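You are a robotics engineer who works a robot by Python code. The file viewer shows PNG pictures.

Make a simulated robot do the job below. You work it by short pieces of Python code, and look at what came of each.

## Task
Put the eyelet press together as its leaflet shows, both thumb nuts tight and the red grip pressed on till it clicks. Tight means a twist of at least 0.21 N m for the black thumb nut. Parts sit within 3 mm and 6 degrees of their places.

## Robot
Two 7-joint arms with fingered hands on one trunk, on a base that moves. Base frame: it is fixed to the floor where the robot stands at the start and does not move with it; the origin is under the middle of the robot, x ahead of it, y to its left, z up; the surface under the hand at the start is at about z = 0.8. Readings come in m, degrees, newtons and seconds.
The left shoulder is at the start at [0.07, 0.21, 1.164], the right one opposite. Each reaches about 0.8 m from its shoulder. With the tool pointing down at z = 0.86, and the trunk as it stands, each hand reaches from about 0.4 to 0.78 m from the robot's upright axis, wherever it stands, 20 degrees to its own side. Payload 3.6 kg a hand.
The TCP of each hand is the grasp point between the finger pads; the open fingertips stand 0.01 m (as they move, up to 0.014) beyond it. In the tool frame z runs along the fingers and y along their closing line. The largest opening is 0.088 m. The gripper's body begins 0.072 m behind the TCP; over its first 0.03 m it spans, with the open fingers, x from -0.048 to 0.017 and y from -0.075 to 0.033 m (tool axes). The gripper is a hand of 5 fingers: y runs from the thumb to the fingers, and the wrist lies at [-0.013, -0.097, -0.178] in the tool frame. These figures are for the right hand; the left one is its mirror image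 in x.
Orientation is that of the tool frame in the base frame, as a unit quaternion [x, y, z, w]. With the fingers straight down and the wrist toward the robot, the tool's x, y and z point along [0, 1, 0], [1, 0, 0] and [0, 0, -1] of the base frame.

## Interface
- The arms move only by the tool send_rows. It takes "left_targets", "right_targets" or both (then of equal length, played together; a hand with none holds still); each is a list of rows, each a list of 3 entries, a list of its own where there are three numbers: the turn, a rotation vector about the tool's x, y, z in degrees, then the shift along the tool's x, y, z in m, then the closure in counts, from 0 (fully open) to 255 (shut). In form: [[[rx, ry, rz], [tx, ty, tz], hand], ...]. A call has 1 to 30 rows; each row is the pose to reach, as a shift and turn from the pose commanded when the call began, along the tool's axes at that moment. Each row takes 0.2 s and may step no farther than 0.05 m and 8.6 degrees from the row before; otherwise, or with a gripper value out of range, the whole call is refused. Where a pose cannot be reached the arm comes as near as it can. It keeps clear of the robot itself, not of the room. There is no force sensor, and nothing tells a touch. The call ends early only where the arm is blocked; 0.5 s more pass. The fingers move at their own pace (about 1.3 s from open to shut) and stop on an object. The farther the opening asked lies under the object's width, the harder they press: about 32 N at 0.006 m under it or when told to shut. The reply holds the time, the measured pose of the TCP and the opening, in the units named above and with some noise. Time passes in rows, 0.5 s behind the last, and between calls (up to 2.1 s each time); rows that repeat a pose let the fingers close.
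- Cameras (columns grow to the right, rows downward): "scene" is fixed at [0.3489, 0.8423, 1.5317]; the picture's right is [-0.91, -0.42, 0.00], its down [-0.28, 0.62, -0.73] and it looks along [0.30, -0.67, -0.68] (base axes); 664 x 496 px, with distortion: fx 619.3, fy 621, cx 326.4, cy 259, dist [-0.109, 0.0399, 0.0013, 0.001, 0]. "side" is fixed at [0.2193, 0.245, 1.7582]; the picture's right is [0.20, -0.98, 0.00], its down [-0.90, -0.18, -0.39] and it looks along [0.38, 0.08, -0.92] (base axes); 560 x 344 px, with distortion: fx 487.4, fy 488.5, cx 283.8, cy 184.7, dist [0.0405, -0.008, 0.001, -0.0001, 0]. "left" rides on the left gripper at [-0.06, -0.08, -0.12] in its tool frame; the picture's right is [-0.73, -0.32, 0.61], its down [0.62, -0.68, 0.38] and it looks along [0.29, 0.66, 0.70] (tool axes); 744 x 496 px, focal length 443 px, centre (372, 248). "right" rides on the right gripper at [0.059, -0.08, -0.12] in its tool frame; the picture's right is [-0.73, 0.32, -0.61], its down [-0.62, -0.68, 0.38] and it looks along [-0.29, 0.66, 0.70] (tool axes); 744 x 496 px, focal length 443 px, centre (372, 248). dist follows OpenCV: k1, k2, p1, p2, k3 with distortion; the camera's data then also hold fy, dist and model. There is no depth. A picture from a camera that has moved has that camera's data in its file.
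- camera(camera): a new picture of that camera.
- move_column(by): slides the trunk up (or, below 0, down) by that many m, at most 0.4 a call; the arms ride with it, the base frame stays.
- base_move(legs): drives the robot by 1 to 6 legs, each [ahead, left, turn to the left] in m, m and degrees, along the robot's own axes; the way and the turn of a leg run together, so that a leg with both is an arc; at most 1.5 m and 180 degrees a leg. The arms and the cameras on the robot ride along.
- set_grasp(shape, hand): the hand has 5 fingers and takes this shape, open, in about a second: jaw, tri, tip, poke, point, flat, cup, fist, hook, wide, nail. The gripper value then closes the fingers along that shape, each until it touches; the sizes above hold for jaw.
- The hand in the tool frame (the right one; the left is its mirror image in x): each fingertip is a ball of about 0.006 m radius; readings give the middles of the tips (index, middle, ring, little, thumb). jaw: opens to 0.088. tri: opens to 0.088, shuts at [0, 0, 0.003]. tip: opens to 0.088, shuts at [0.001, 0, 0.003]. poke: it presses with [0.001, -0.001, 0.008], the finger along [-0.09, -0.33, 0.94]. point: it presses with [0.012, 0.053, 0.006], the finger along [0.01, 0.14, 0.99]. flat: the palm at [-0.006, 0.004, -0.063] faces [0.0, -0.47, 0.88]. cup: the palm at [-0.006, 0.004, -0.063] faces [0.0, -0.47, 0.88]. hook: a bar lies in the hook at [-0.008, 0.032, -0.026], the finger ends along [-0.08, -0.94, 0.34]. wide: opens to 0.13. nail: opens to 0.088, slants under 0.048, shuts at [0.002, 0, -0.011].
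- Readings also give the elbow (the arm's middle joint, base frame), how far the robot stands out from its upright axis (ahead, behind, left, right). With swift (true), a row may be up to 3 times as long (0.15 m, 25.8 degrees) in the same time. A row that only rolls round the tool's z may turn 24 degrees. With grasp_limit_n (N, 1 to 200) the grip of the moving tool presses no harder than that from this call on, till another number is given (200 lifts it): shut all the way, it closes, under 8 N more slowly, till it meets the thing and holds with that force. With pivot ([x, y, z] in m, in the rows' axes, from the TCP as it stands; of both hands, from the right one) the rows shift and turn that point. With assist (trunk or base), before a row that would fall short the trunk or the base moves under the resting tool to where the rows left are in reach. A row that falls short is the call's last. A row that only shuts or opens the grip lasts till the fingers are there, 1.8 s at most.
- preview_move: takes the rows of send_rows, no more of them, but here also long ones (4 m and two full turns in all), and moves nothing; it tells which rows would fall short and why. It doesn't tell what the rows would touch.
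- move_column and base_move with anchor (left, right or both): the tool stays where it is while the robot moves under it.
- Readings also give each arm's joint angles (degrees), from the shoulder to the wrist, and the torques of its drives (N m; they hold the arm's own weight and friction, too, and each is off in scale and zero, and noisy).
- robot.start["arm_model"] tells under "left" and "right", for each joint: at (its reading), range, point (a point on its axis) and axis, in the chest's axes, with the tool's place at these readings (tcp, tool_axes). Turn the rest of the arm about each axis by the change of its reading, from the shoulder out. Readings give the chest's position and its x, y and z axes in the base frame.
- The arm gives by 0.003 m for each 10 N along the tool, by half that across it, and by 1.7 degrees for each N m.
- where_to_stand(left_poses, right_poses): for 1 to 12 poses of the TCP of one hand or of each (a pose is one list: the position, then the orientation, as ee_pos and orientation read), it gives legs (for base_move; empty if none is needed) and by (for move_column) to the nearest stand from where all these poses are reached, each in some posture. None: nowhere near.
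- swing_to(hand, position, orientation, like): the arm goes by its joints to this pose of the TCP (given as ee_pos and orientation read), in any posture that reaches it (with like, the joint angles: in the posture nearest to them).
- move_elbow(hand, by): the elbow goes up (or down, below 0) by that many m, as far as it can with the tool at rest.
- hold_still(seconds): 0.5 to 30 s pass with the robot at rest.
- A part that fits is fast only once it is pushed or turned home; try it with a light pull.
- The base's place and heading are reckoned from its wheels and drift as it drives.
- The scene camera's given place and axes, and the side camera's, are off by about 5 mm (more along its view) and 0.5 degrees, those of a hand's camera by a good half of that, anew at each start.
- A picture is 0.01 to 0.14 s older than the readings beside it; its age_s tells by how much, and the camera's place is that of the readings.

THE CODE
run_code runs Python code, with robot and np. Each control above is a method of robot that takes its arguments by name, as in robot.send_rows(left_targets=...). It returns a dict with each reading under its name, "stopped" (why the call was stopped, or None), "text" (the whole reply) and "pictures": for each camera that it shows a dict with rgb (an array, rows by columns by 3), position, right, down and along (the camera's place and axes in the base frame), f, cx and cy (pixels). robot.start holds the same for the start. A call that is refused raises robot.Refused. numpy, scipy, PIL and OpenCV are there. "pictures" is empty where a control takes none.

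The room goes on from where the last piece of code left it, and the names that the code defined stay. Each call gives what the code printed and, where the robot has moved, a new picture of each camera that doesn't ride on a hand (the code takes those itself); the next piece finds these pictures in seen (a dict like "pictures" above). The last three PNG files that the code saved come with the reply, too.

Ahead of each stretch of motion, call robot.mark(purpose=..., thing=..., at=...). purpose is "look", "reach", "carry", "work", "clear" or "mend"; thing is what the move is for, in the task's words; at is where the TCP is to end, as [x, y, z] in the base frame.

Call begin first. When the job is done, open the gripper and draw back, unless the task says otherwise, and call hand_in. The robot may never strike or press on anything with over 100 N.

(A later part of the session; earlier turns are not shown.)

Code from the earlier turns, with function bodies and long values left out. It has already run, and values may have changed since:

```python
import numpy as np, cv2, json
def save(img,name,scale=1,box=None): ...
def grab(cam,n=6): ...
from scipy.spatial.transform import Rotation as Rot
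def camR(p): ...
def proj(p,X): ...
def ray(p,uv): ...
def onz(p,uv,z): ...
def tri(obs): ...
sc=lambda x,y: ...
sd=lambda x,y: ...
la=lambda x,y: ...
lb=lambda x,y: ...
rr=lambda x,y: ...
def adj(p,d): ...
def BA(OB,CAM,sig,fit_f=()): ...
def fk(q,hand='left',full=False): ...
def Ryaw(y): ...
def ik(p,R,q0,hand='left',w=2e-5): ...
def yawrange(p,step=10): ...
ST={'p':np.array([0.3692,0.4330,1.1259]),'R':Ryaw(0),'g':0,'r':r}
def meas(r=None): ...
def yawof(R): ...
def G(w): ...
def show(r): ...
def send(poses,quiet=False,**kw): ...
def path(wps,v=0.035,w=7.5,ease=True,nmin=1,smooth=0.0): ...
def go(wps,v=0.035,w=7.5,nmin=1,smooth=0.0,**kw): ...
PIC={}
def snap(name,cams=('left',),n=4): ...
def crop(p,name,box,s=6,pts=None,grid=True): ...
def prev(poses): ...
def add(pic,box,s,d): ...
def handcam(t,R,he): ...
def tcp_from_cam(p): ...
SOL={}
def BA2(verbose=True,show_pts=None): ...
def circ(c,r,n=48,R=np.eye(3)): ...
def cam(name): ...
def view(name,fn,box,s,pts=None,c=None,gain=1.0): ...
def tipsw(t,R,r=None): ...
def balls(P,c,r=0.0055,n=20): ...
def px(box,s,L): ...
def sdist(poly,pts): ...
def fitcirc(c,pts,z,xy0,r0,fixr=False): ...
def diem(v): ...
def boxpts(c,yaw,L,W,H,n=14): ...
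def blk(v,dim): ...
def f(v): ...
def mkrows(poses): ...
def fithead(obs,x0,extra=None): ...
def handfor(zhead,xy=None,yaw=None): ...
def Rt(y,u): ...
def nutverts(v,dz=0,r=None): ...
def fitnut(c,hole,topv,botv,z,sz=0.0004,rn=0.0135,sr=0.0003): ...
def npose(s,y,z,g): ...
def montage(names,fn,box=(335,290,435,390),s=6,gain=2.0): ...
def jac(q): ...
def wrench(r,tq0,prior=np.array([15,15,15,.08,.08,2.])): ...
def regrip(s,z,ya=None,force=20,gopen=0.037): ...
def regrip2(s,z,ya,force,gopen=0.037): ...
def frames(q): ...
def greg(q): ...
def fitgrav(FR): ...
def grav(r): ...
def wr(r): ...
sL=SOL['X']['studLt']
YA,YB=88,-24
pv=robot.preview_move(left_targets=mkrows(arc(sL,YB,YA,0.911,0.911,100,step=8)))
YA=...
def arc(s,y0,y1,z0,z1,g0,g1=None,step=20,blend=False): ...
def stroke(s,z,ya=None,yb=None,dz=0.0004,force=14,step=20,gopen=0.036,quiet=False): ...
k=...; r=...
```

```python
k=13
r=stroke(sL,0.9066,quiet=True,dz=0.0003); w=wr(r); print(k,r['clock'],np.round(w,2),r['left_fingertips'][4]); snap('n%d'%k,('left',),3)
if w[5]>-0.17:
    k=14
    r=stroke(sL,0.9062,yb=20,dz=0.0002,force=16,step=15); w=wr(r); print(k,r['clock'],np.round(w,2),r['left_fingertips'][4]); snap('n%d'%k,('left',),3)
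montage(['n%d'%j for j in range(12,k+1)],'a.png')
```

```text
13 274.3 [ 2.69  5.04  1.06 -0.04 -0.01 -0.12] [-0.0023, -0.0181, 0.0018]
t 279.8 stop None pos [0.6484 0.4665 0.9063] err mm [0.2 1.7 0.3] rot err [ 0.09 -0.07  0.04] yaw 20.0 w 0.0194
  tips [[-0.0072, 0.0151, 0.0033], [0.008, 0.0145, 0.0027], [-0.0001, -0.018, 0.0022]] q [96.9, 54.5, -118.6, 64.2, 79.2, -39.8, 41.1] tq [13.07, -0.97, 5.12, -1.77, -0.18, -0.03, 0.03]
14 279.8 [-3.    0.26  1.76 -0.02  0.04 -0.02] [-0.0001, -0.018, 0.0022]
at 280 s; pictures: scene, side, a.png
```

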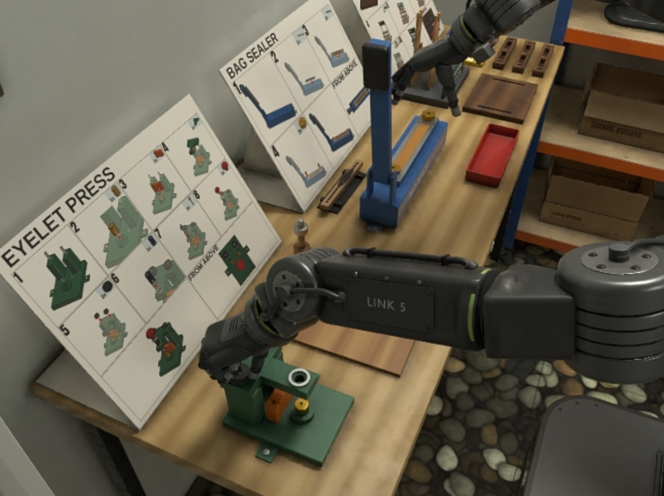

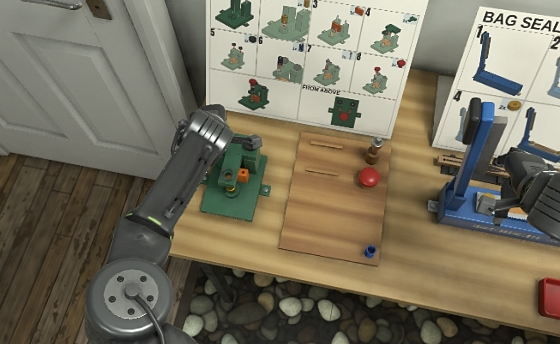

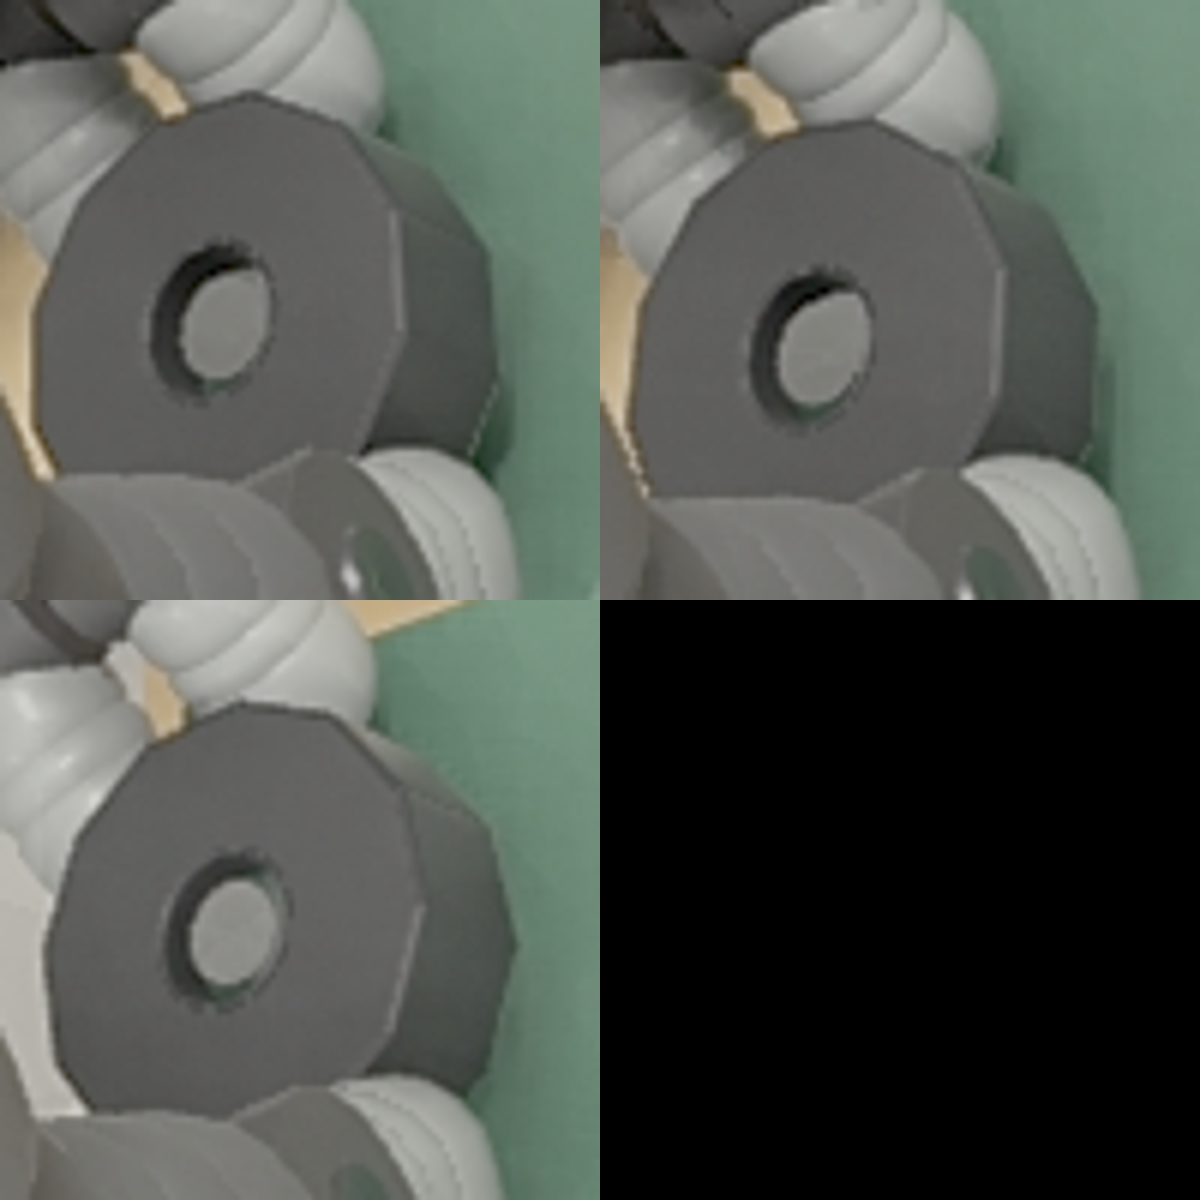

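```python
def turn(s,y1,name,step=10):
    z=ST['p'][2]; r=send(arc(s,yawof(ST['R']),y1,z,z,255,step=step),quiet=True); w=wr(r); pm,Rm=meas(r)
    print(name,'yaw',y1,'w',np.round(w,2),'yawerr',round(np.degrees(Rot.from_matrix(Rm@ST['R'].T).as_rotvec())[2],2),'tips',np.array(r['left_fingertips'])[[0,1,4],:2].tolist())
    snap(name,('left',),3); return w
w=turn(sL,-2,'n15'); 
if w[5]>-0.2: w=turn(sL,-24,'n16')
montage([n for n in ['n14','n15','n16'] if n in PIC],'a.png')
```

```text
n15 yaw -2 w [-2.23  0.88  1.35 -0.06  0.01 -0.13] yawerr -0.11 tips [[-0.0079, 0.0144], [0.0063, 0.0138], [0.0015, -0.0178]]
n16 yaw -24 w [-4.2   0.31  1.04 -0.04 -0.01 -0.12] yawerr 0.17 tips [[-0.0079, 0.0144], [0.0079, 0.0144], [-0.0009, -0.0179]]
at 284 s; pictures: scene, side, a.png
```

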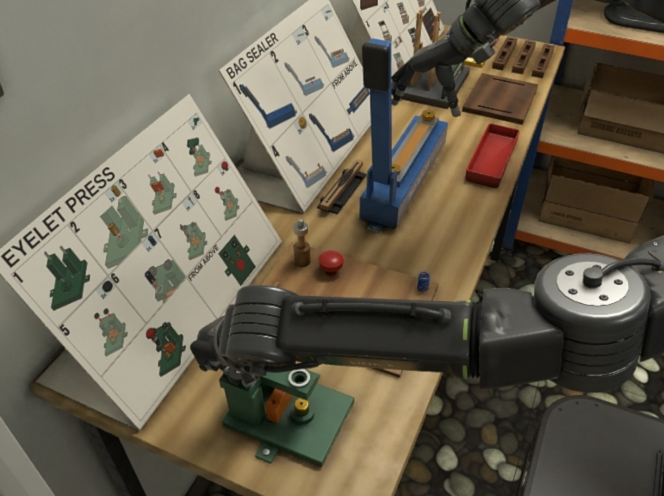

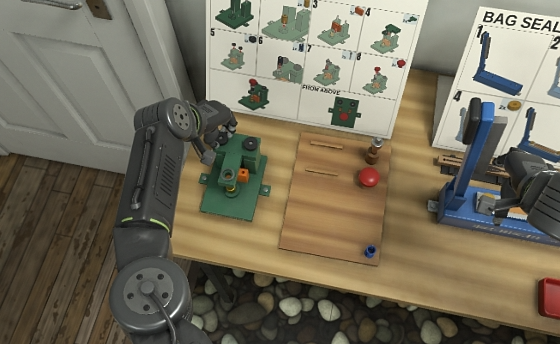

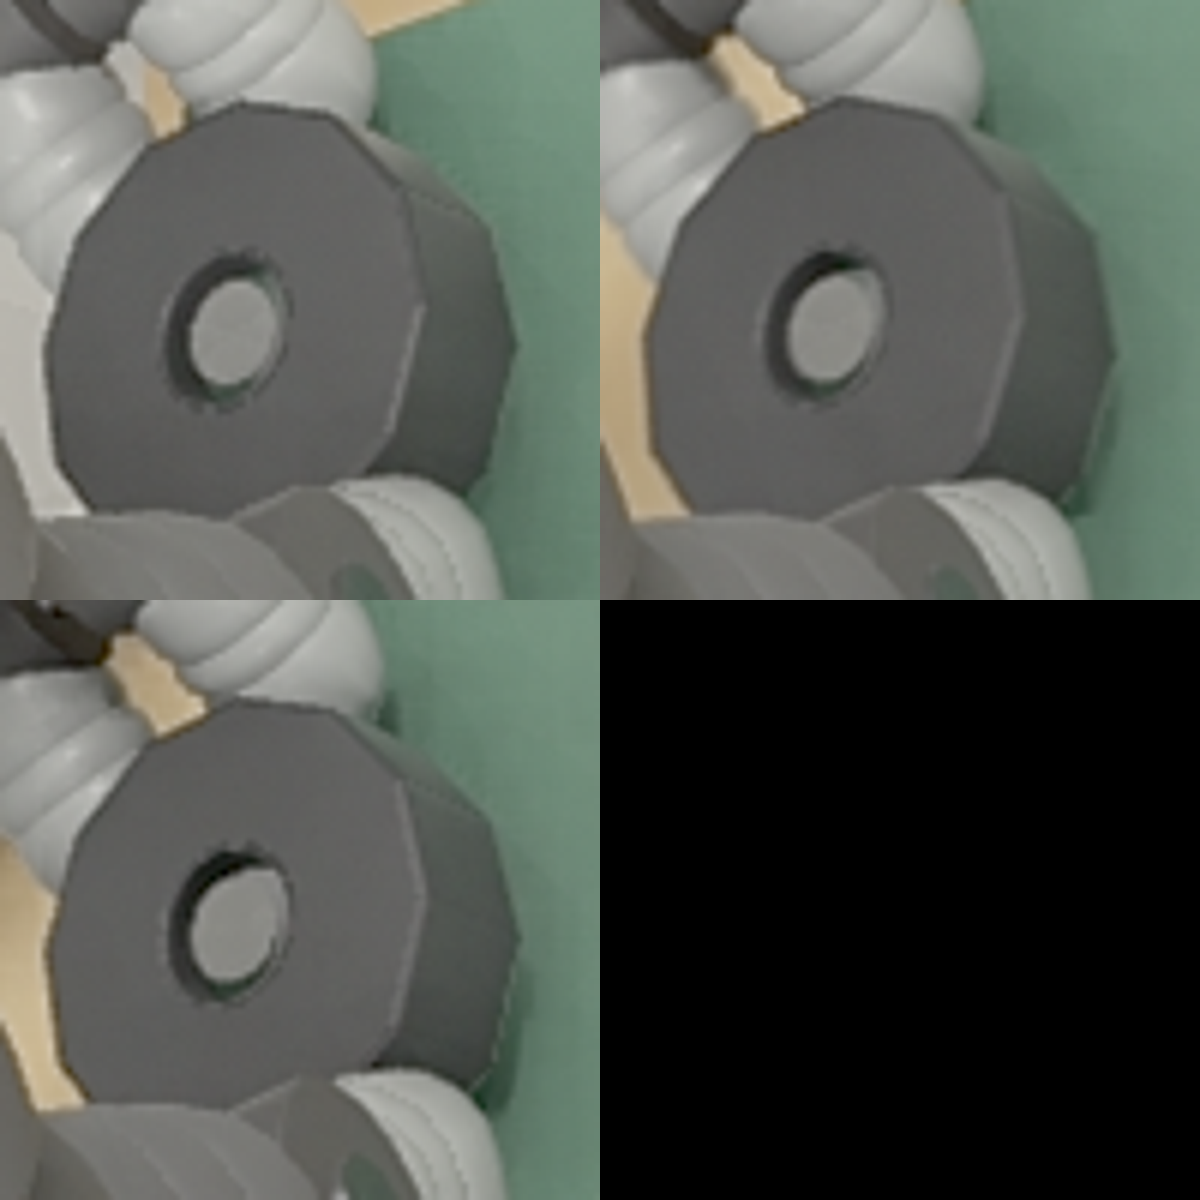

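```python
def regrip(s,z,ya,force=18,gopen=0.036):
    rows=[(ST['p'].copy(),ST['R'].copy(),G(gopen))]+arc(s,yawof(ST['R']),ya,ST['p'][2],z,G(gopen),step=22,blend=True)
    rows+=[(rows[-1][0],rows[-1][1],255)]
    return send(rows,grasp_limit_n=force)
r=regrip(sL,0.9060,45,force=18); print(np.round(wr(r),2)); snap('m0',('left',),3)
names=['m0']
for i,y in enumerate((20,-2,-24)):
    w=turn(sL,y,'m%d'%(i+1)); names.append('m%d'%(i+1))
    if ST['r']['left_fingertips'][4][0]<-0.0045: break
montage(names,'a.png')
```

```text
t 287.9 stop None pos [0.6497 0.4652 0.9059] err mm [ 1.5  0.1 -0.1] rot err [-0.15 -0.06  0.18] yaw 45.2 w 0.0173
  tips [[-0.0067, 0.0133, 0.0027], [0.0067, 0.0147, 0.0018], [-0.0017, -0.0168, 0.0021]] q [99.0, 48.4, -123.8, 63.4, 69.9, -52.2, 74.5] tq [13.85, -1.54, 4.38, -2.25, -0.49, -0.06, 0.1]
[-0.34  0.82  0.03  0.01  0.03  0.04]
m1 yaw 20 w [-0.03 -0.29  1.32 -0.    0.03 -0.11] yawerr 0.11 tips [[-0.0074, 0.0137], [0.0079, 0.0142], [-0.0022, -0.017]]
m2 yaw -2 w [-0.24  1.23 -1.34  0.04 -0.   -0.27] yawerr 0.38 tips [[-0.0074, 0.0137], [0.0079, 0.0142], [-0.0024, -0.0168]]
m3 yaw -24 w [-3.36 -4.75 -0.89  0.04  0.03 -0.35] yawerr 0.49 tips [[-0.0074, 0.0151], [0.0072, 0.0132], [0.004, -0.016]]
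at 292 s; pictures: scene, side, a.png
```

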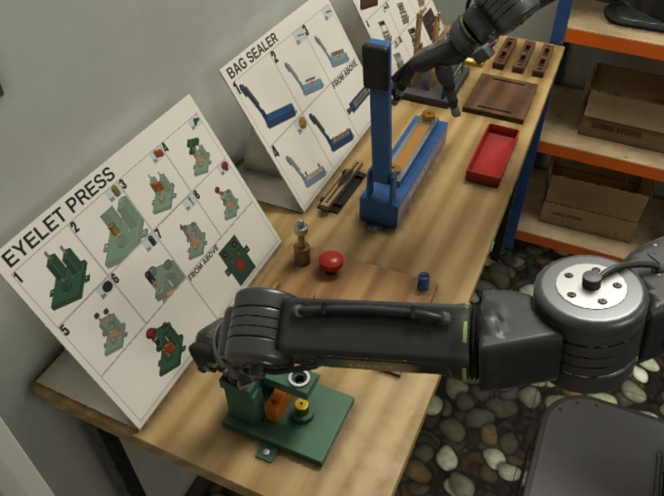

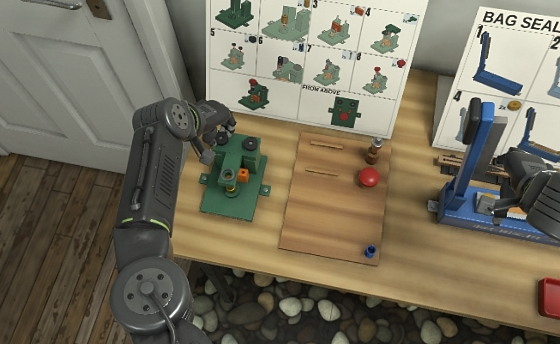

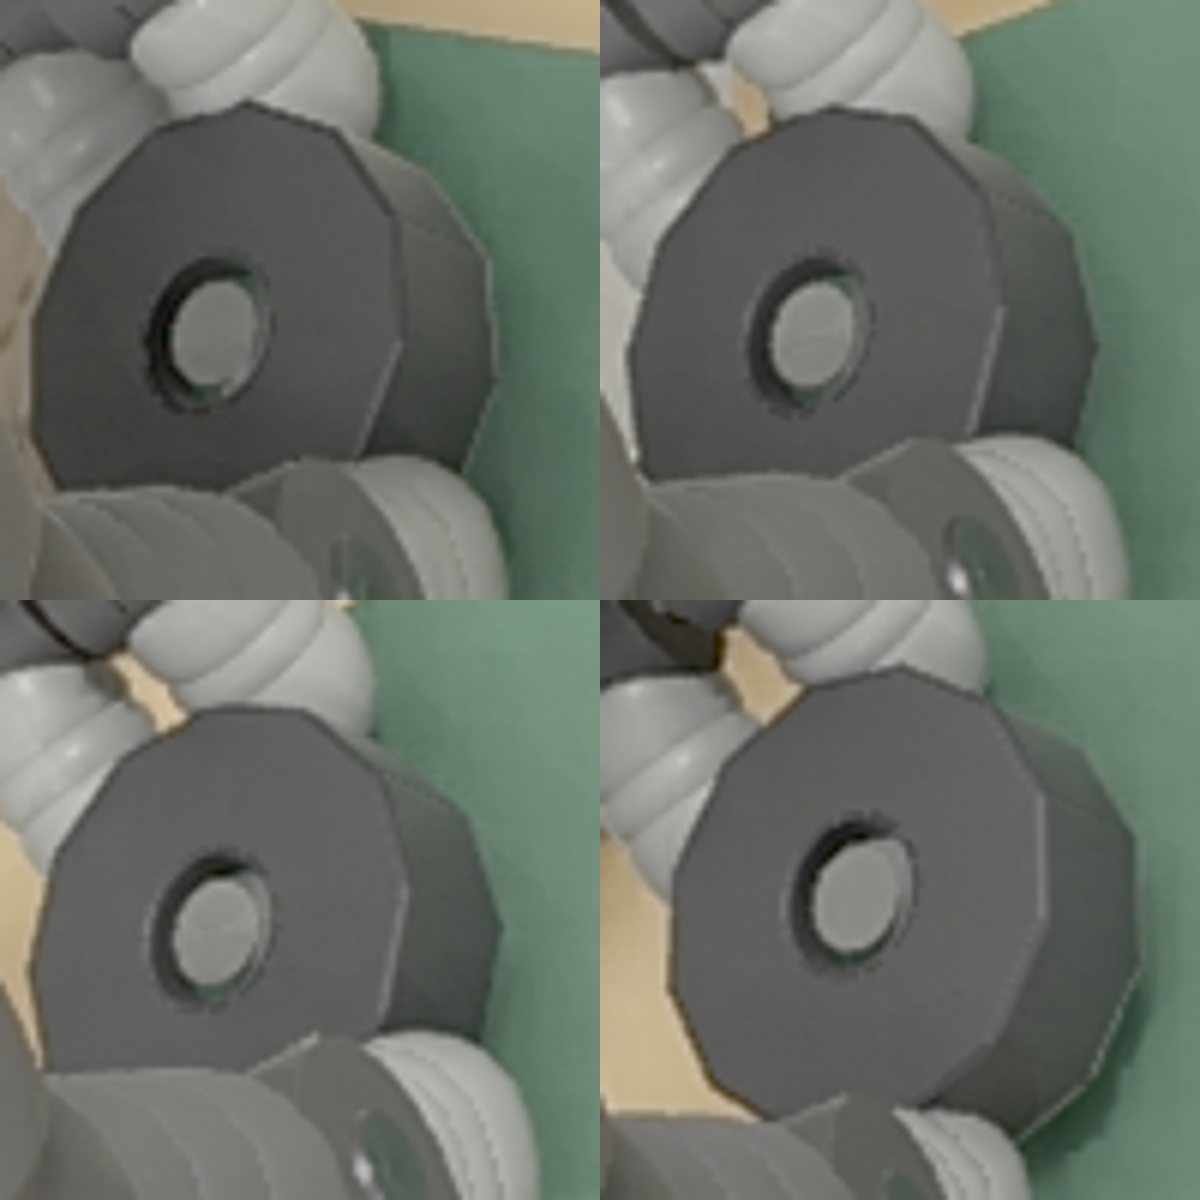

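```python
r=regrip(sL,0.9060,8,force=20); print(np.round(wr(r),2)); snap('m4',('left',),3)
w=turn(sL,-24,'m5',step=8)
montage(['m3','m4','m5'],'a.png')
```

```text
t 295.9 stop None pos [0.6485 0.4651 0.9051] err mm [ 0.4  0.4 -0.9] rot err [-0.08 -0.09 -0.13] yaw 7.9 w 0.0183
  tips [[-0.0079, 0.0146, 0.0027], [0.0069, 0.015, 0.003], [-0.0005, -0.017, 0.0019]] q [94.5, 55.6, -114.9, 60.9, 92.1, -36.7, 17.3] tq [12.92, -0.47, 5.05, -2.08, -0.21, 0.3, 0.01]
[-0.93  1.38  0.71 -0.04  0.03 -0.07]
m5 yaw -24 w [-1.44 -0.59 -1.87 -0.01 -0.01 -0.3 ] yawerr 0.43 tips [[-0.0091, 0.0134], [0.0084, 0.0117], [-0.0085, -0.0156]]
at 298 s; pictures: scene, side, a.png
```

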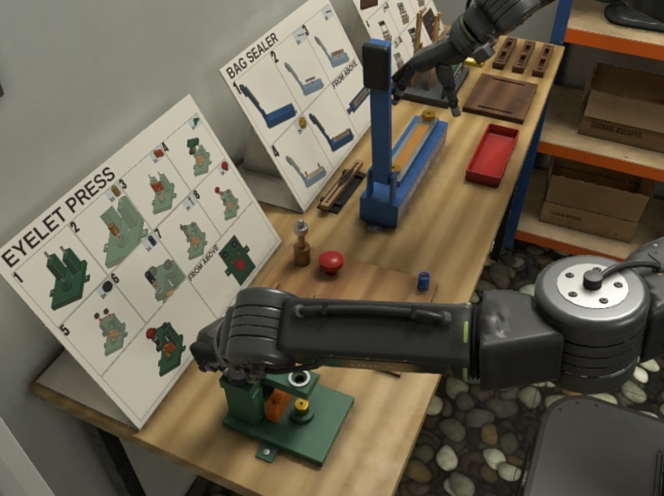

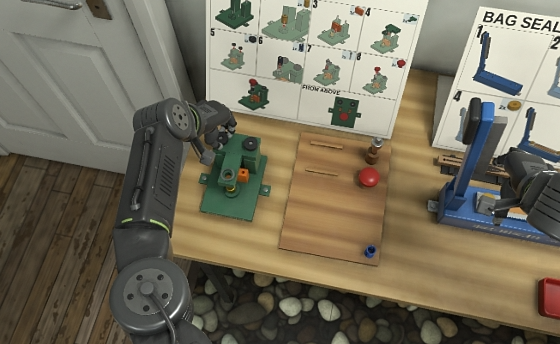

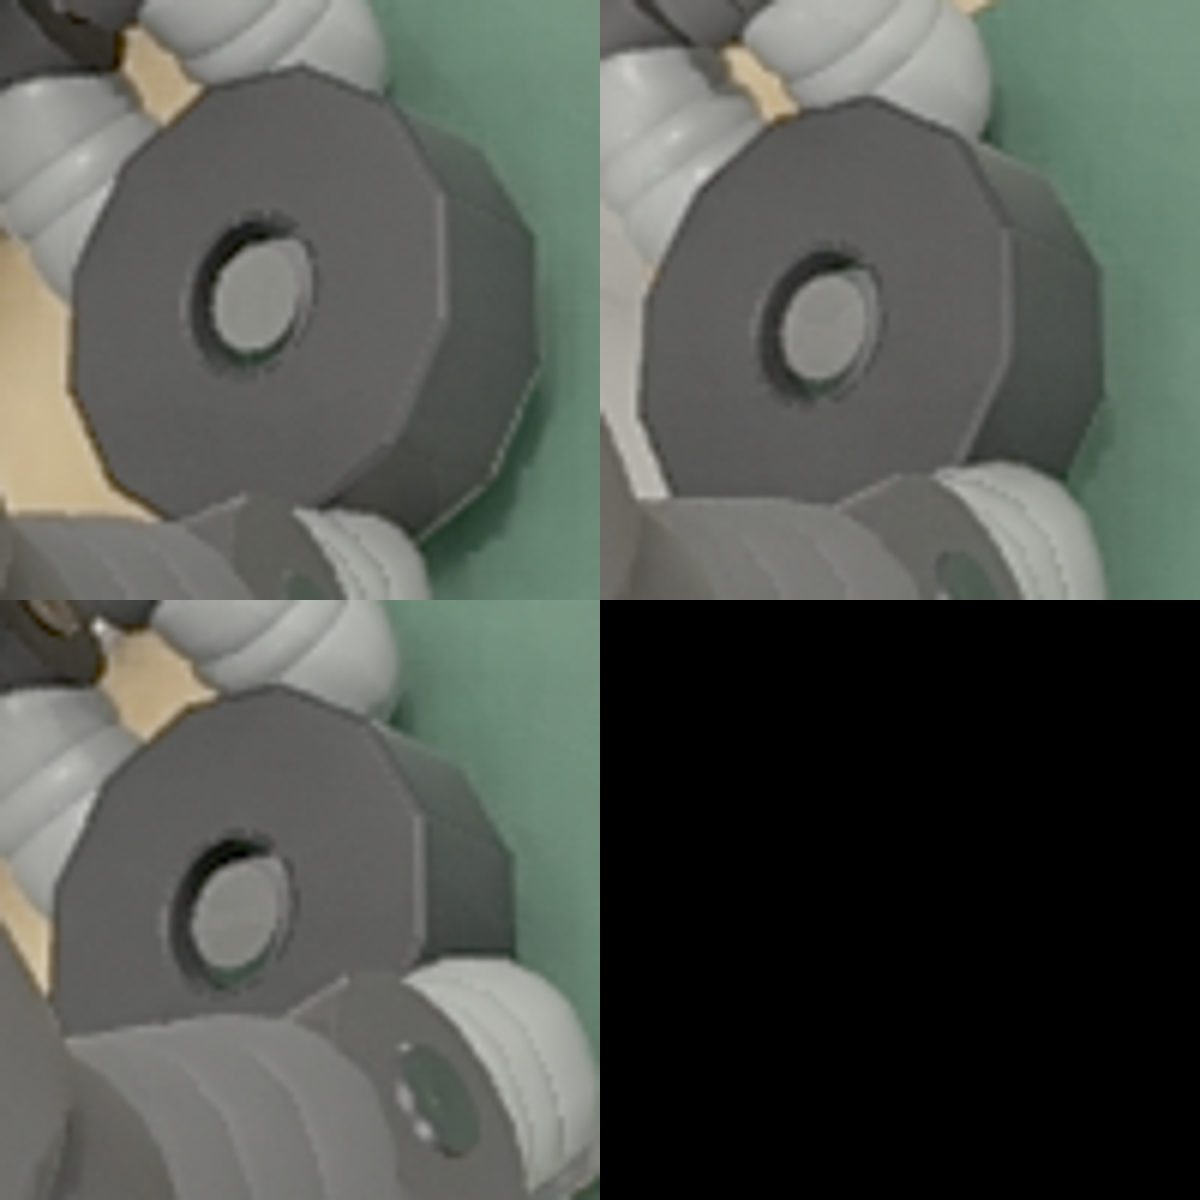

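```python
def turn2(s,y1,dx,name,step=7):
    z=ST['p'][2]; rows=arc(s,yawof(ST['R']),y1,z,z,255,step=step,blend=True); n=len(rows)
    rows=[(p+R@[dx*min(1,(i+1)/(n-1)),0,0],R,g) for i,(p,R,g) in enumerate(rows)]
    r=send(rows,quiet=True); w=wr(r); pm,Rm=meas(r)
    print(name,'yaw',y1,'w',np.round(w,2),'yawerr',round(np.degrees(Rot.from_matrix(Rm@ST['R'].T).as_rotvec())[2],2),'tips',np.array(r['left_fingertips'])[[0,1,4],:2].tolist())
    snap(name,('left',),3); return w
r=regrip(sL,0.9060,10,force=20); snap('m6',('left',),3)
w=turn2(sL,-24,0.0035,'m7')
montage(['m5','m6','m7'],'a.png')
```

```text
t 301.3 stop None pos [0.6473 0.466  0.9063] err mm [-0.8  1.3  0.3] rot err [-0.25  0.06 -0.02] yaw 10.0 w 0.0215
  tips [[-0.0086, 0.0156, 0.0025], [0.007, 0.015, 0.0031], [-0.0011, -0.0171, 0.0022]] q [95.0, 55.3, -116.1, 61.2, 90.5, -36.7, 21.2] tq [13.86, -0.93, 5.26, -2.14, -0.23, 0.46, 0.05]
m7 yaw -24 w [ 0.74  2.63 -1.7   0.04  0.02 -0.39] yawerr 0.74 tips [[-0.0065, 0.016], [0.0083, 0.0117], [-0.0096, -0.016]]
at 303 s; pictures: scene, side, a.png
```

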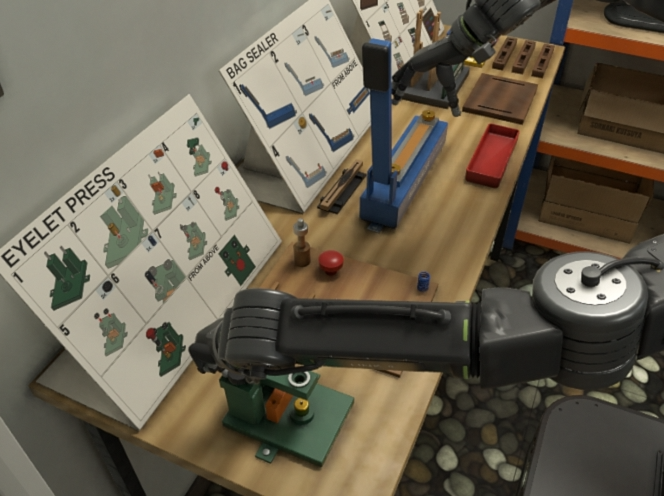

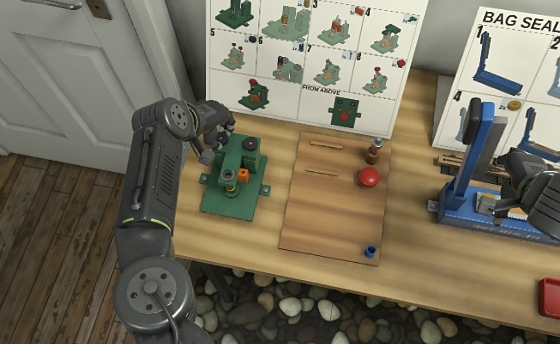

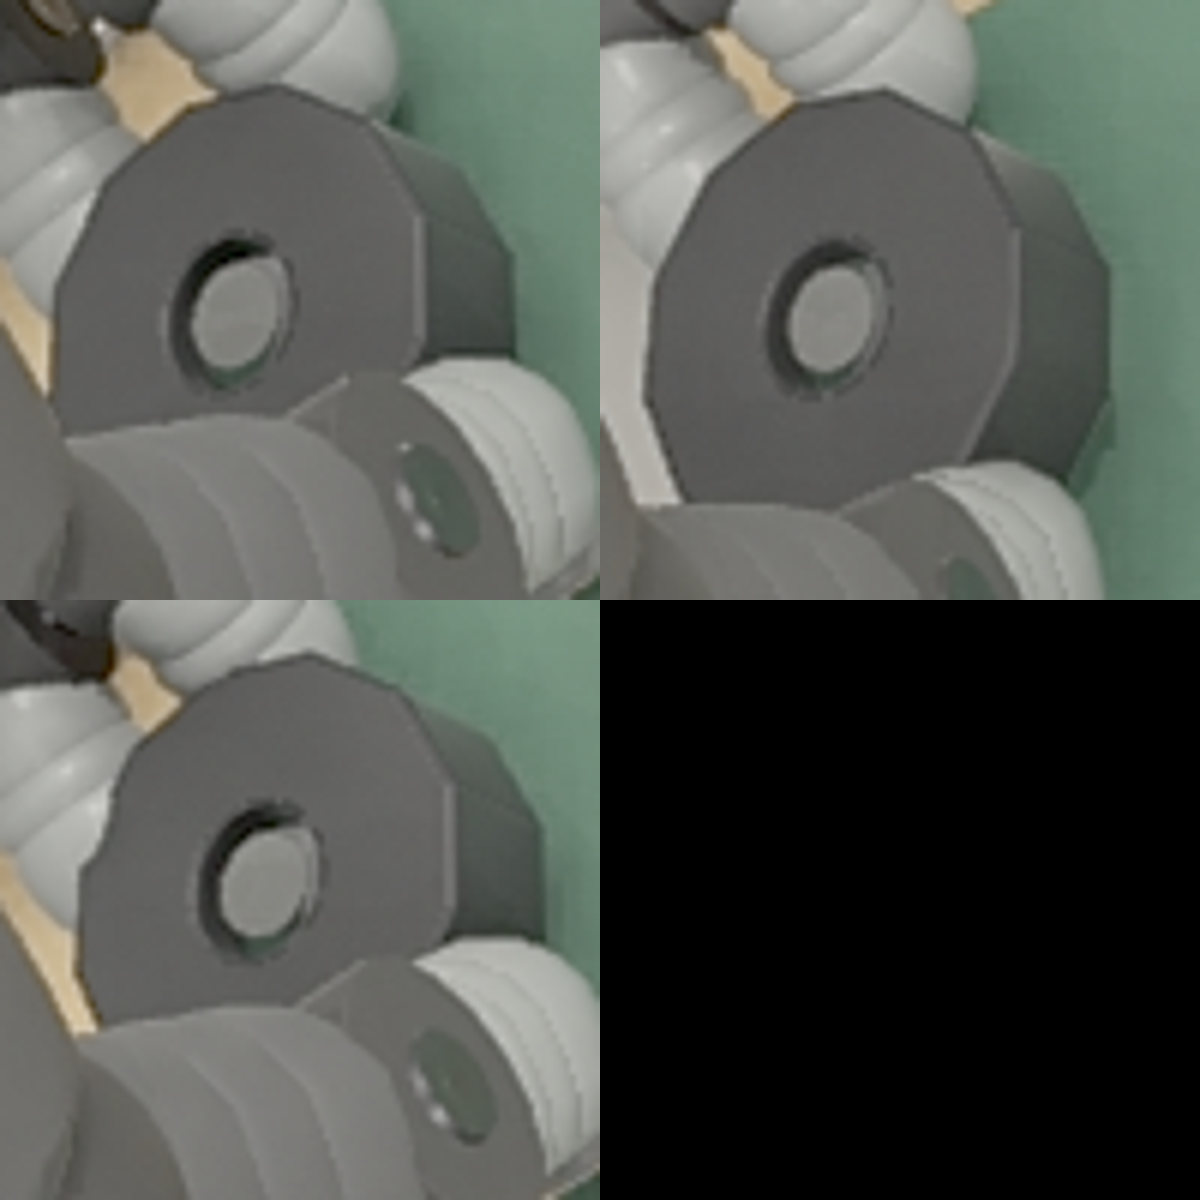

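```python
print(ST['p'],yawof(ST['R']),ST['g'])
print(list(PIC.keys()))
print({k:np.round(v,4) for k,v in SOL['X'].items()})
```

```text
[0.6493 0.4676 0.906 ] -24.0 255
['A', 'B', 'L0', 'S0', 'D0', 'R0', 'C', 'Cs', 'D', 'E', 'Es', 'F', 'G', 'Gs', 'Gd', 'H', 'I', 'Is', 'J', 'K', 'Ks', 'M', 'Ms', 'Md', 'N', 'O', 'Os', 'P', 'Ps', 'P2', 'Q', 'Qs', 'Qd', 'R', 'Rs', 'T', 'Ts', 'U', 'Us', 'V', 'Vs', 'W', 'Ws', 'X', 'Xs', 'Xd', 'Y', 'Z', 'Zs', 'Z1', 'Z2', 'Z3', 'Z3s', 'Z4', 'Z5', 'Z6', 'Z7', 'Z8', 'Z9', 'Z10', 'Z11', 'Z12', 'Z13', 'Z13s', 'Z14', 'Z15', 'Z16', 'Z17', 'Z18', 'Z19', 'Z20', 'Z21', 'Z22', 'Z23', 'AAs', 'AAd', 'AB', 'AC', 'AD', 'ADs', 'AE', 'n1', 'n2', 'n3', 'n4', 'n5', 'n6', 'n7', 'n8', 'n9', 'n10', 'n11', 'n12', 'n13', 'n14', 'n15', 'n16', 'm0', 'm1', 'm2', 'm3', 'm4', 'm5', 'm6', 'm7']
{'studLt': array([0.6475, 0.465 , 0.908 ]), 'studRt': array([0.6476, 0.4053, 0.9078]), 'studLb': array([0.6473, 0.4655, 0.8786]), 'studRb': array([0.6478, 0.4054, 0.8778]), 'pinL': array([0.6094, 0.4531, 0.828 ]), 'pinR': array([0.6096, 0.4172, 0.8281]), 'ring': array([0.5779, 0.4353, 0.8249]), 'scrL': array([0.5975, 0.502 , 0.8077]), 'scrR': array([0.5978, 0.3689, 0.8072]), 'bFL': array([0.5237, 0.4876, 0.8152]), 'bFR': array([0.5247, 0.3808, 0.8129]), 'bBR': array([0.6715, 0.3812, 0.8144]), 'hL': array([0.5466, 0.2782, 0.8249]), 'hR': array([0.5449, 0.2181, 0.8246]), 'hring': array([0.615 , 0.246 , 0.8287]), 'hc1': array([0.524 , 0.2922, 0.8238]), 'hc2': array([0.5218, 0.2054, 0.8241]), 'hc3': array([0.5661, 0.2038, 0.8239]), 'hc4': array([0.5677, 0.2914, 0.8255]), 'nutA': array([0.6934, 0.2234, 0.8239]), 'nutB': array([0.5849, 0.1634, 0.8236]), 'oF': array([0.5405, 0.1666, 0.8423]), 'oN': array([0.5067, 0.1778, 0.8417]), 'die': array([0.6893, 0.2863, 0.8388]), 'trNL': array([0.4804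, 0.3145, 0.8074]), 'trFL': array([0.7473, 0.3205, 0.8083]), 'trFR': array([0.7525, 0.1218, 0.8081]), 'plT': array([0.712 , 0.1598, 0.9004]), 'spr': array([0.5051, 0.1371, 0.8368]), 'red': array([0.658 , 0.1601, 0.8349]), 'hs1': array([0.6328, 0.2299, 0.824 ]), 'hs2': array([0.6338, 0.2614, 0.8238]), 'lfT': array([0.8093, 0.2095, 0.8751]), 'lfR': array([0.7753, 0.2096, 0.8162]), 'lfB': array([0.7754, 0.2598, 0.8159]), 'lfsR': array([0.7924, 0.2042, 0.8455]), 'lfsL': array([0.7924, 0.2654, 0.8456]), 'lfn1': array([0.804 , 0.2211, 0.8652]), 'lfn2': array([0.8043, 0.2485, 0.8652]), 'k1': array([0.7295, 0.2256, 0.8134]), 'k2': array([0.6649, 0.2244, 0.8122]), 'k3': array([0.663 , 0.2942, 0.8138]), 'tab1': array([0.6092, 0.3587, 0.8047]), 'lfL': array([0.809 , 0.2595, 0.8755]), 'o1': array([0.547 , 0.1564, 0.8415]), 'o2': array([0.4958, 0.1736, 0.8412]), 'o3': array([0.5002, 0.1876, 0.8426]), 'o4': array([0.5518, 0.1709, 0.8421]), 'o3b': array([0.5004, 0.1879, 0.8099]), 'o4b': array([0.5502, 0.1728, 0.8118]), 'sL': array([0.6094, 0.4527, 0.8489]), 'sR': array([0.6095, 0.4166, 0.8491]), 'dpin': array([0.5774, 0.4351, 0.8455]), 'so1': array([0.6169, 0.4079, 0.8494]), 'so2': array([0.6024, 0.4071, 0.8514]), 'lfc': array([0.7735, 0.5366, 0.8115])}
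at 303 s; pictures: none, as the robot has not moved
```

```python
for n in ['A','B','X','G','C','D','E','F','H','I','J','K','M','N','O','P','Q','R','T','U','V','W','Y','Z','AB','AC','AD','AE']:
    c=cam(n); print(n,np.round(c['position'],3),np.round(proj(c,[[0.5051,0.1371,0.837],[0.712,0.1598,0.89],[0.658,0.16,0.834]])).tolist())
from PIL import Image
Image.fromarray(np.uint8(PIC['A']['rgb'])).resize((1488,992),Image.LANCZOS).save('a.png')
Image.fromarray(np.uint8(PIC['X']['rgb'])).resize((1488,992),Image.LANCZOS).save('b.png')
```

```text
A [0.482 0.283 1.097] [[1099.0, 227.0], [607.0, -13.0], [690.0, 88.0]]
B [0.55  0.256 1.124] [[1262.0, 468.0], [661.0, 104.0], [749.0, 211.0]]
X [0.633 0.138 0.973] [[2452.0, 3505.0], [467.0, 154.0], [611.0, 404.0]]
G [0.427 0.136 0.994] [[513.0, 320.0], [205.0, 143.0], [305.0, 216.0]]
C [0.609 0.224 0.974] [[34721.0, 13592.0], [632.0, -66.0], [827.0, 176.0]]
D [0.612 0.222 0.952] [[-4654.0, -1694.0], [613.0, -152.0], [843.0, 136.0]]
E [0.626 0.347 0.979] [[-1243.0, -3902.0], [-673.0, -152.0], [-2109.0, -1497.0]]
F [0.626 0.347 0.958] [[-518.0, -2299.0], [-451.0, -54.0], [-1220.0, -884.0]]
H [0.429 0.137 0.96 ] [[475.0, 291.0], [154.0, 106.0], [264.0, 187.0]]
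I [0.672 0.356 0.987] [[3943.0, 26464.0], [-537.0, -614.0], [-2850.0, -4131.0]]
J [0.675 0.356 0.975] [[-5002.0, -51129.0], [-392.0, -512.0], [-1761.0, -2818.0]]
K [0.674 0.357 0.964] [[-710.0, -11985.0], [-300.0, -424.0], [-1232.0, -2097.0]]
M [0.521 0.328 0.976] [[432.0, 87.0], [89.0, 342.0], [247.0, 310.0]]
N [0.523 0.329 0.942] [[396.0, 33.0], [13.0, 320.0], [196.0, 287.0]]
O [0.524 0.327 0.947] [[405.0, 43.0], [26.0, 327.0], [206.0, 293.0]]
P [0.524 0.329 0.967] [[428.0, 70.0], [76.0, 333.0], [239.0, 301.0]]
Q [0.652 0.339 1.051] [[1139.0, 6929.0], [-2023.0, -2076.0], [5360.0, 7474.0]]
R [0.625 0.334 1.05 ] [[-5966.0, -34521.0], [-3384.0, -2574.0], [5924.0, 6953.0]]
T [0.625 0.335 1.041] [[-1907.0, -12834.0], [-2565.0, -1921.0], [9911.0, 11717.0]]
U [0.624 0.335 1.045] [[-2639.0, -16243.0], [-2809.0, -2100.0], [8251.0, 9657.0]]
V [0.625 0.335 1.04 ] [[-2042.0, -14249.0], [-2394.0, -1829.0], [10963.0, 13150.0]]
W [0.625 0.335 1.015] [[-319.0, -4658.0], [-1352.0, -970.0], [-7395.0, -9043.0]]
Y [0.635 0.141 0.946] [[74467.0, 126558.0], [419.0, 84.0], [597.0, 391.0]]
Z [0.705 0.319 1.053] [[780.0, 2348.0], [29872.0, 28013.0], [1720.0, 2026.0]]
AB [0.544 0.411 1.029] [[958.0, -198.0], [435.0, -59.0], [554.0, -16.0]]
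AC [0.517 0.086 0.945] [[511.0, 636.0], [221.0, 27.0], [329.0, 182.0]]
AD [0.704 0.378 1.05 ] [[2241.0, 7489.0], [-1738.0, -1778.0], [9264.0, 11692.0]]
AE [0.704 0.377 1.034] [[3824.0, 14963.0], [-1197.0, -1284.0], [-43424.0, -57646.0]]
at 303 s; pictures: a.png, b.png
```

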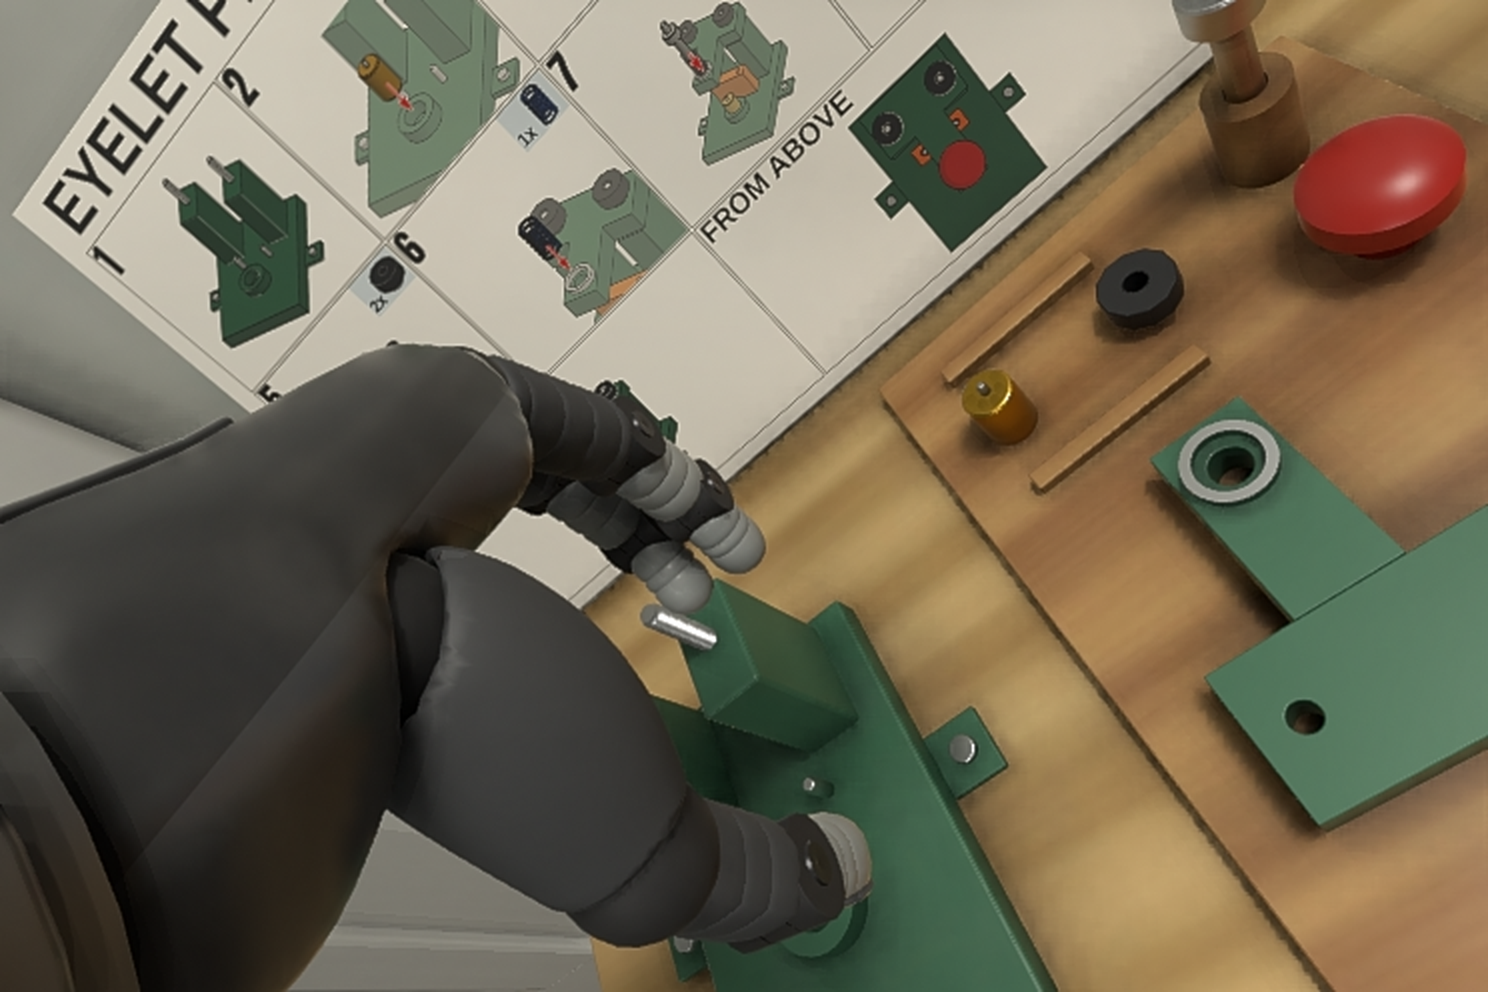

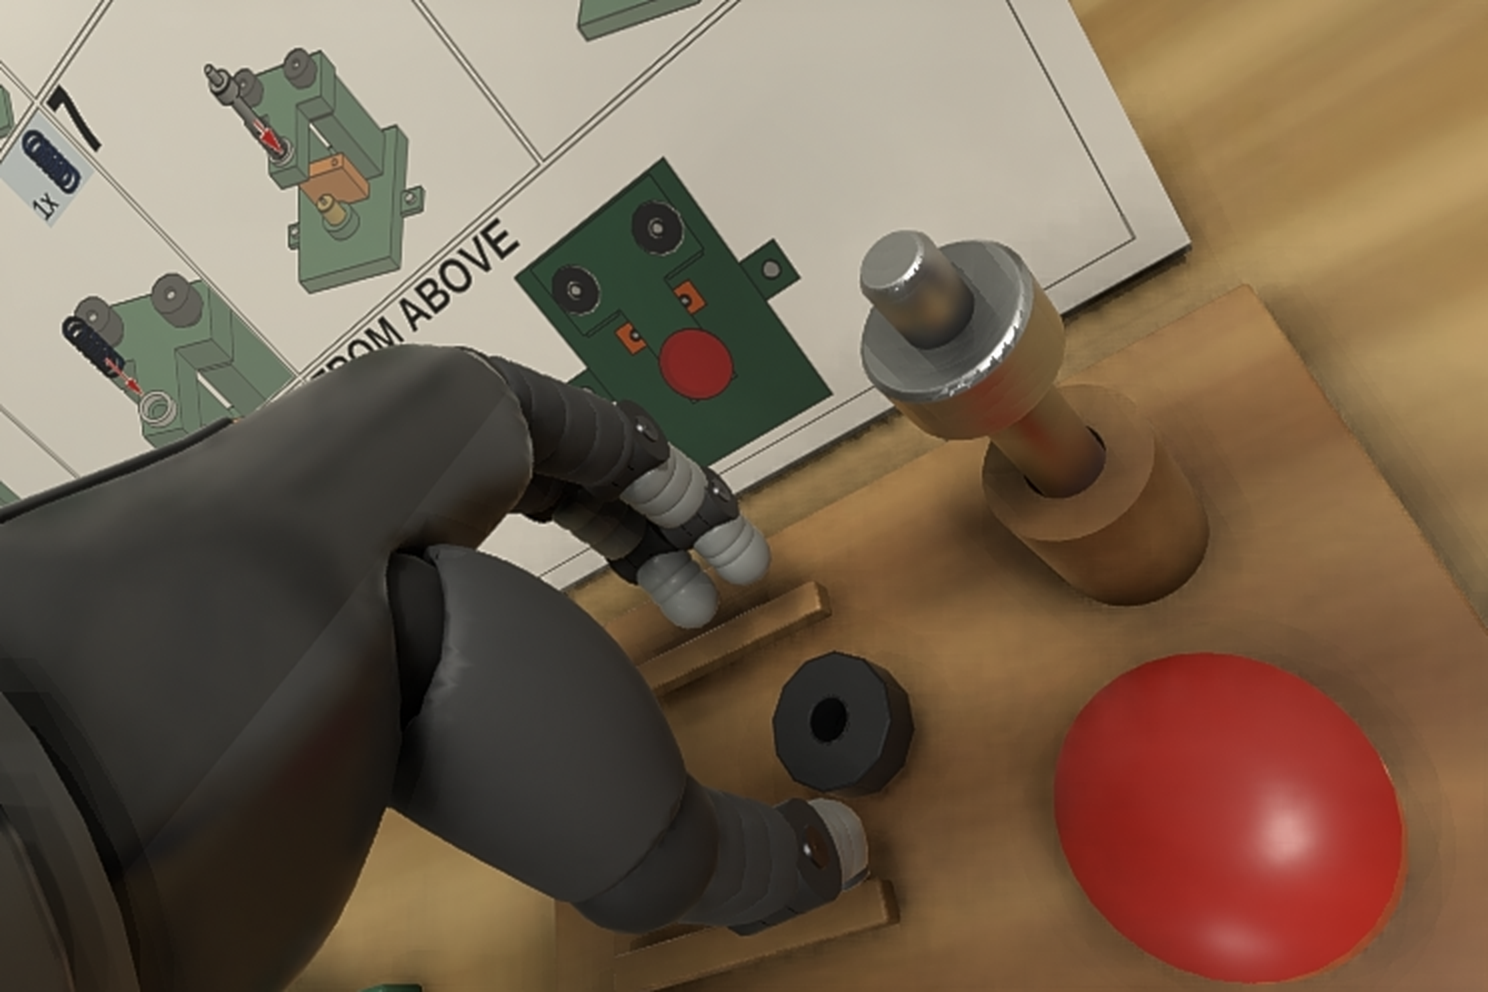

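```python
S=np.array([0.5051,0.1371])
pts=[circ([*S,0.837],0.0093,24),circ([*S,0.808],0.0093,24)]
view('G','a.png',(440,270,580,390),7,pts,gain=1.8)
view('H','b.png',(400,230,560,370),6,pts,gain=1.8)
prev([(np.array([0.649,0.468,0.945]),Ryaw(-24)),(np.array([0.505,0.137,0.87]),Ryaw(-24)),(np.array([0.505,0.137,0.828]),Ryaw(-24)),(np.array([0.5785,0.435,0.93]),Ryaw(-24))])
prev([(np.array([0.649,0.468,0.945]),Ryaw(-24)),(np.array([0.505,0.137,0.87]),Ryaw(0)),(np.array([0.505,0.137,0.828]),Ryaw(0)),(np.array([0.5785,0.435,0.93]),Ryaw(0))])
print(ST['r']['text'])
```

```text
every row is in reach
left fingertips at the last pose, as now bent (base frame): [[0.59, 0.422, 0.927], [0.593, 0.438, 0.928], [0.583, 0.456, 0.985], [0.587, 0.466, 0.989], [0.56, 0.433, 0.928]]
every row is in reach
left fingertips at the last pose, as now bent (base frame): [[0.594, 0.428, 0.927], [0.59, 0.443, 0.928], [0.574, 0.456, 0.985], [0.573, 0.466, 0.989], [0.562, 0.425, 0.928]]
clock: 303.1
left_ee_pos: [0.6495, 0.4677, 0.9061]
left_orientation: [0.835, 0.55, -0.002, 0.001]
left_gripper_width: 0.0189
left_shape: tri
left_fingertips: [[-0.0065, 0.016, 0.0029], [0.0083, 0.0117, 0.0021], [0.0211, -0.0039, -0.0554], [0.0312, -0.0043, -0.0588], [-0.0096, -0.016, 0.002]]
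left_joint angles: [82.0, 49.9, -92.9, 37.3, 120.9, -52.3, -47.3]
left_joint torques: [13.57, 2.13, 3.18, -0.75, -0.34, 0.34, -0.31]
left_elbow: [0.29, 0.4256, 1.1346]
right_ee_pos: [0.5739, -0.0181, 1.047]
right_orientation: [0.708, 0.707, -0.002, 0.0]
right_gripper_width: 0.0875
right_shape: jaw
right_fingertips: [[0.0042, 0.0492, 0.0017], [-0.0097, 0.0496, 0.0028], [-0.0232, 0.0505, 0.0002], [-0.0357, 0.0485, -0.0164], [-0.0002, -0.0502, 0.0007]]
right_joint angles: [100.2, 22.6, -91.7, 95.6, 63.9, -81.0, 75.4]
right_joint torques: [19.5, 0.36, 5.98, -0.51, -0.41, 0.18, -0.03]
right_elbow: [0.3629, -0.3004, 1.2147]
left joints allow a turn about the tool's z of: [0.0, -120.0]
trunk travel left (down, up): [-0.7, 0.24]
robot x, y, heading: [-0.0023, 0.0001, -0.1]
stands out: [0.697, 0.267, 0.575, 0.36]
chest position: [0.0039, 0.0013, 1.1643]
chest axes: [[1.0, 0.0, -0.0033], [0.0, 1.0, -0.0008], [0.0033, 0.0008, 1.0]]
at 303 s; pictures: scene, side, a.png, b.png
```

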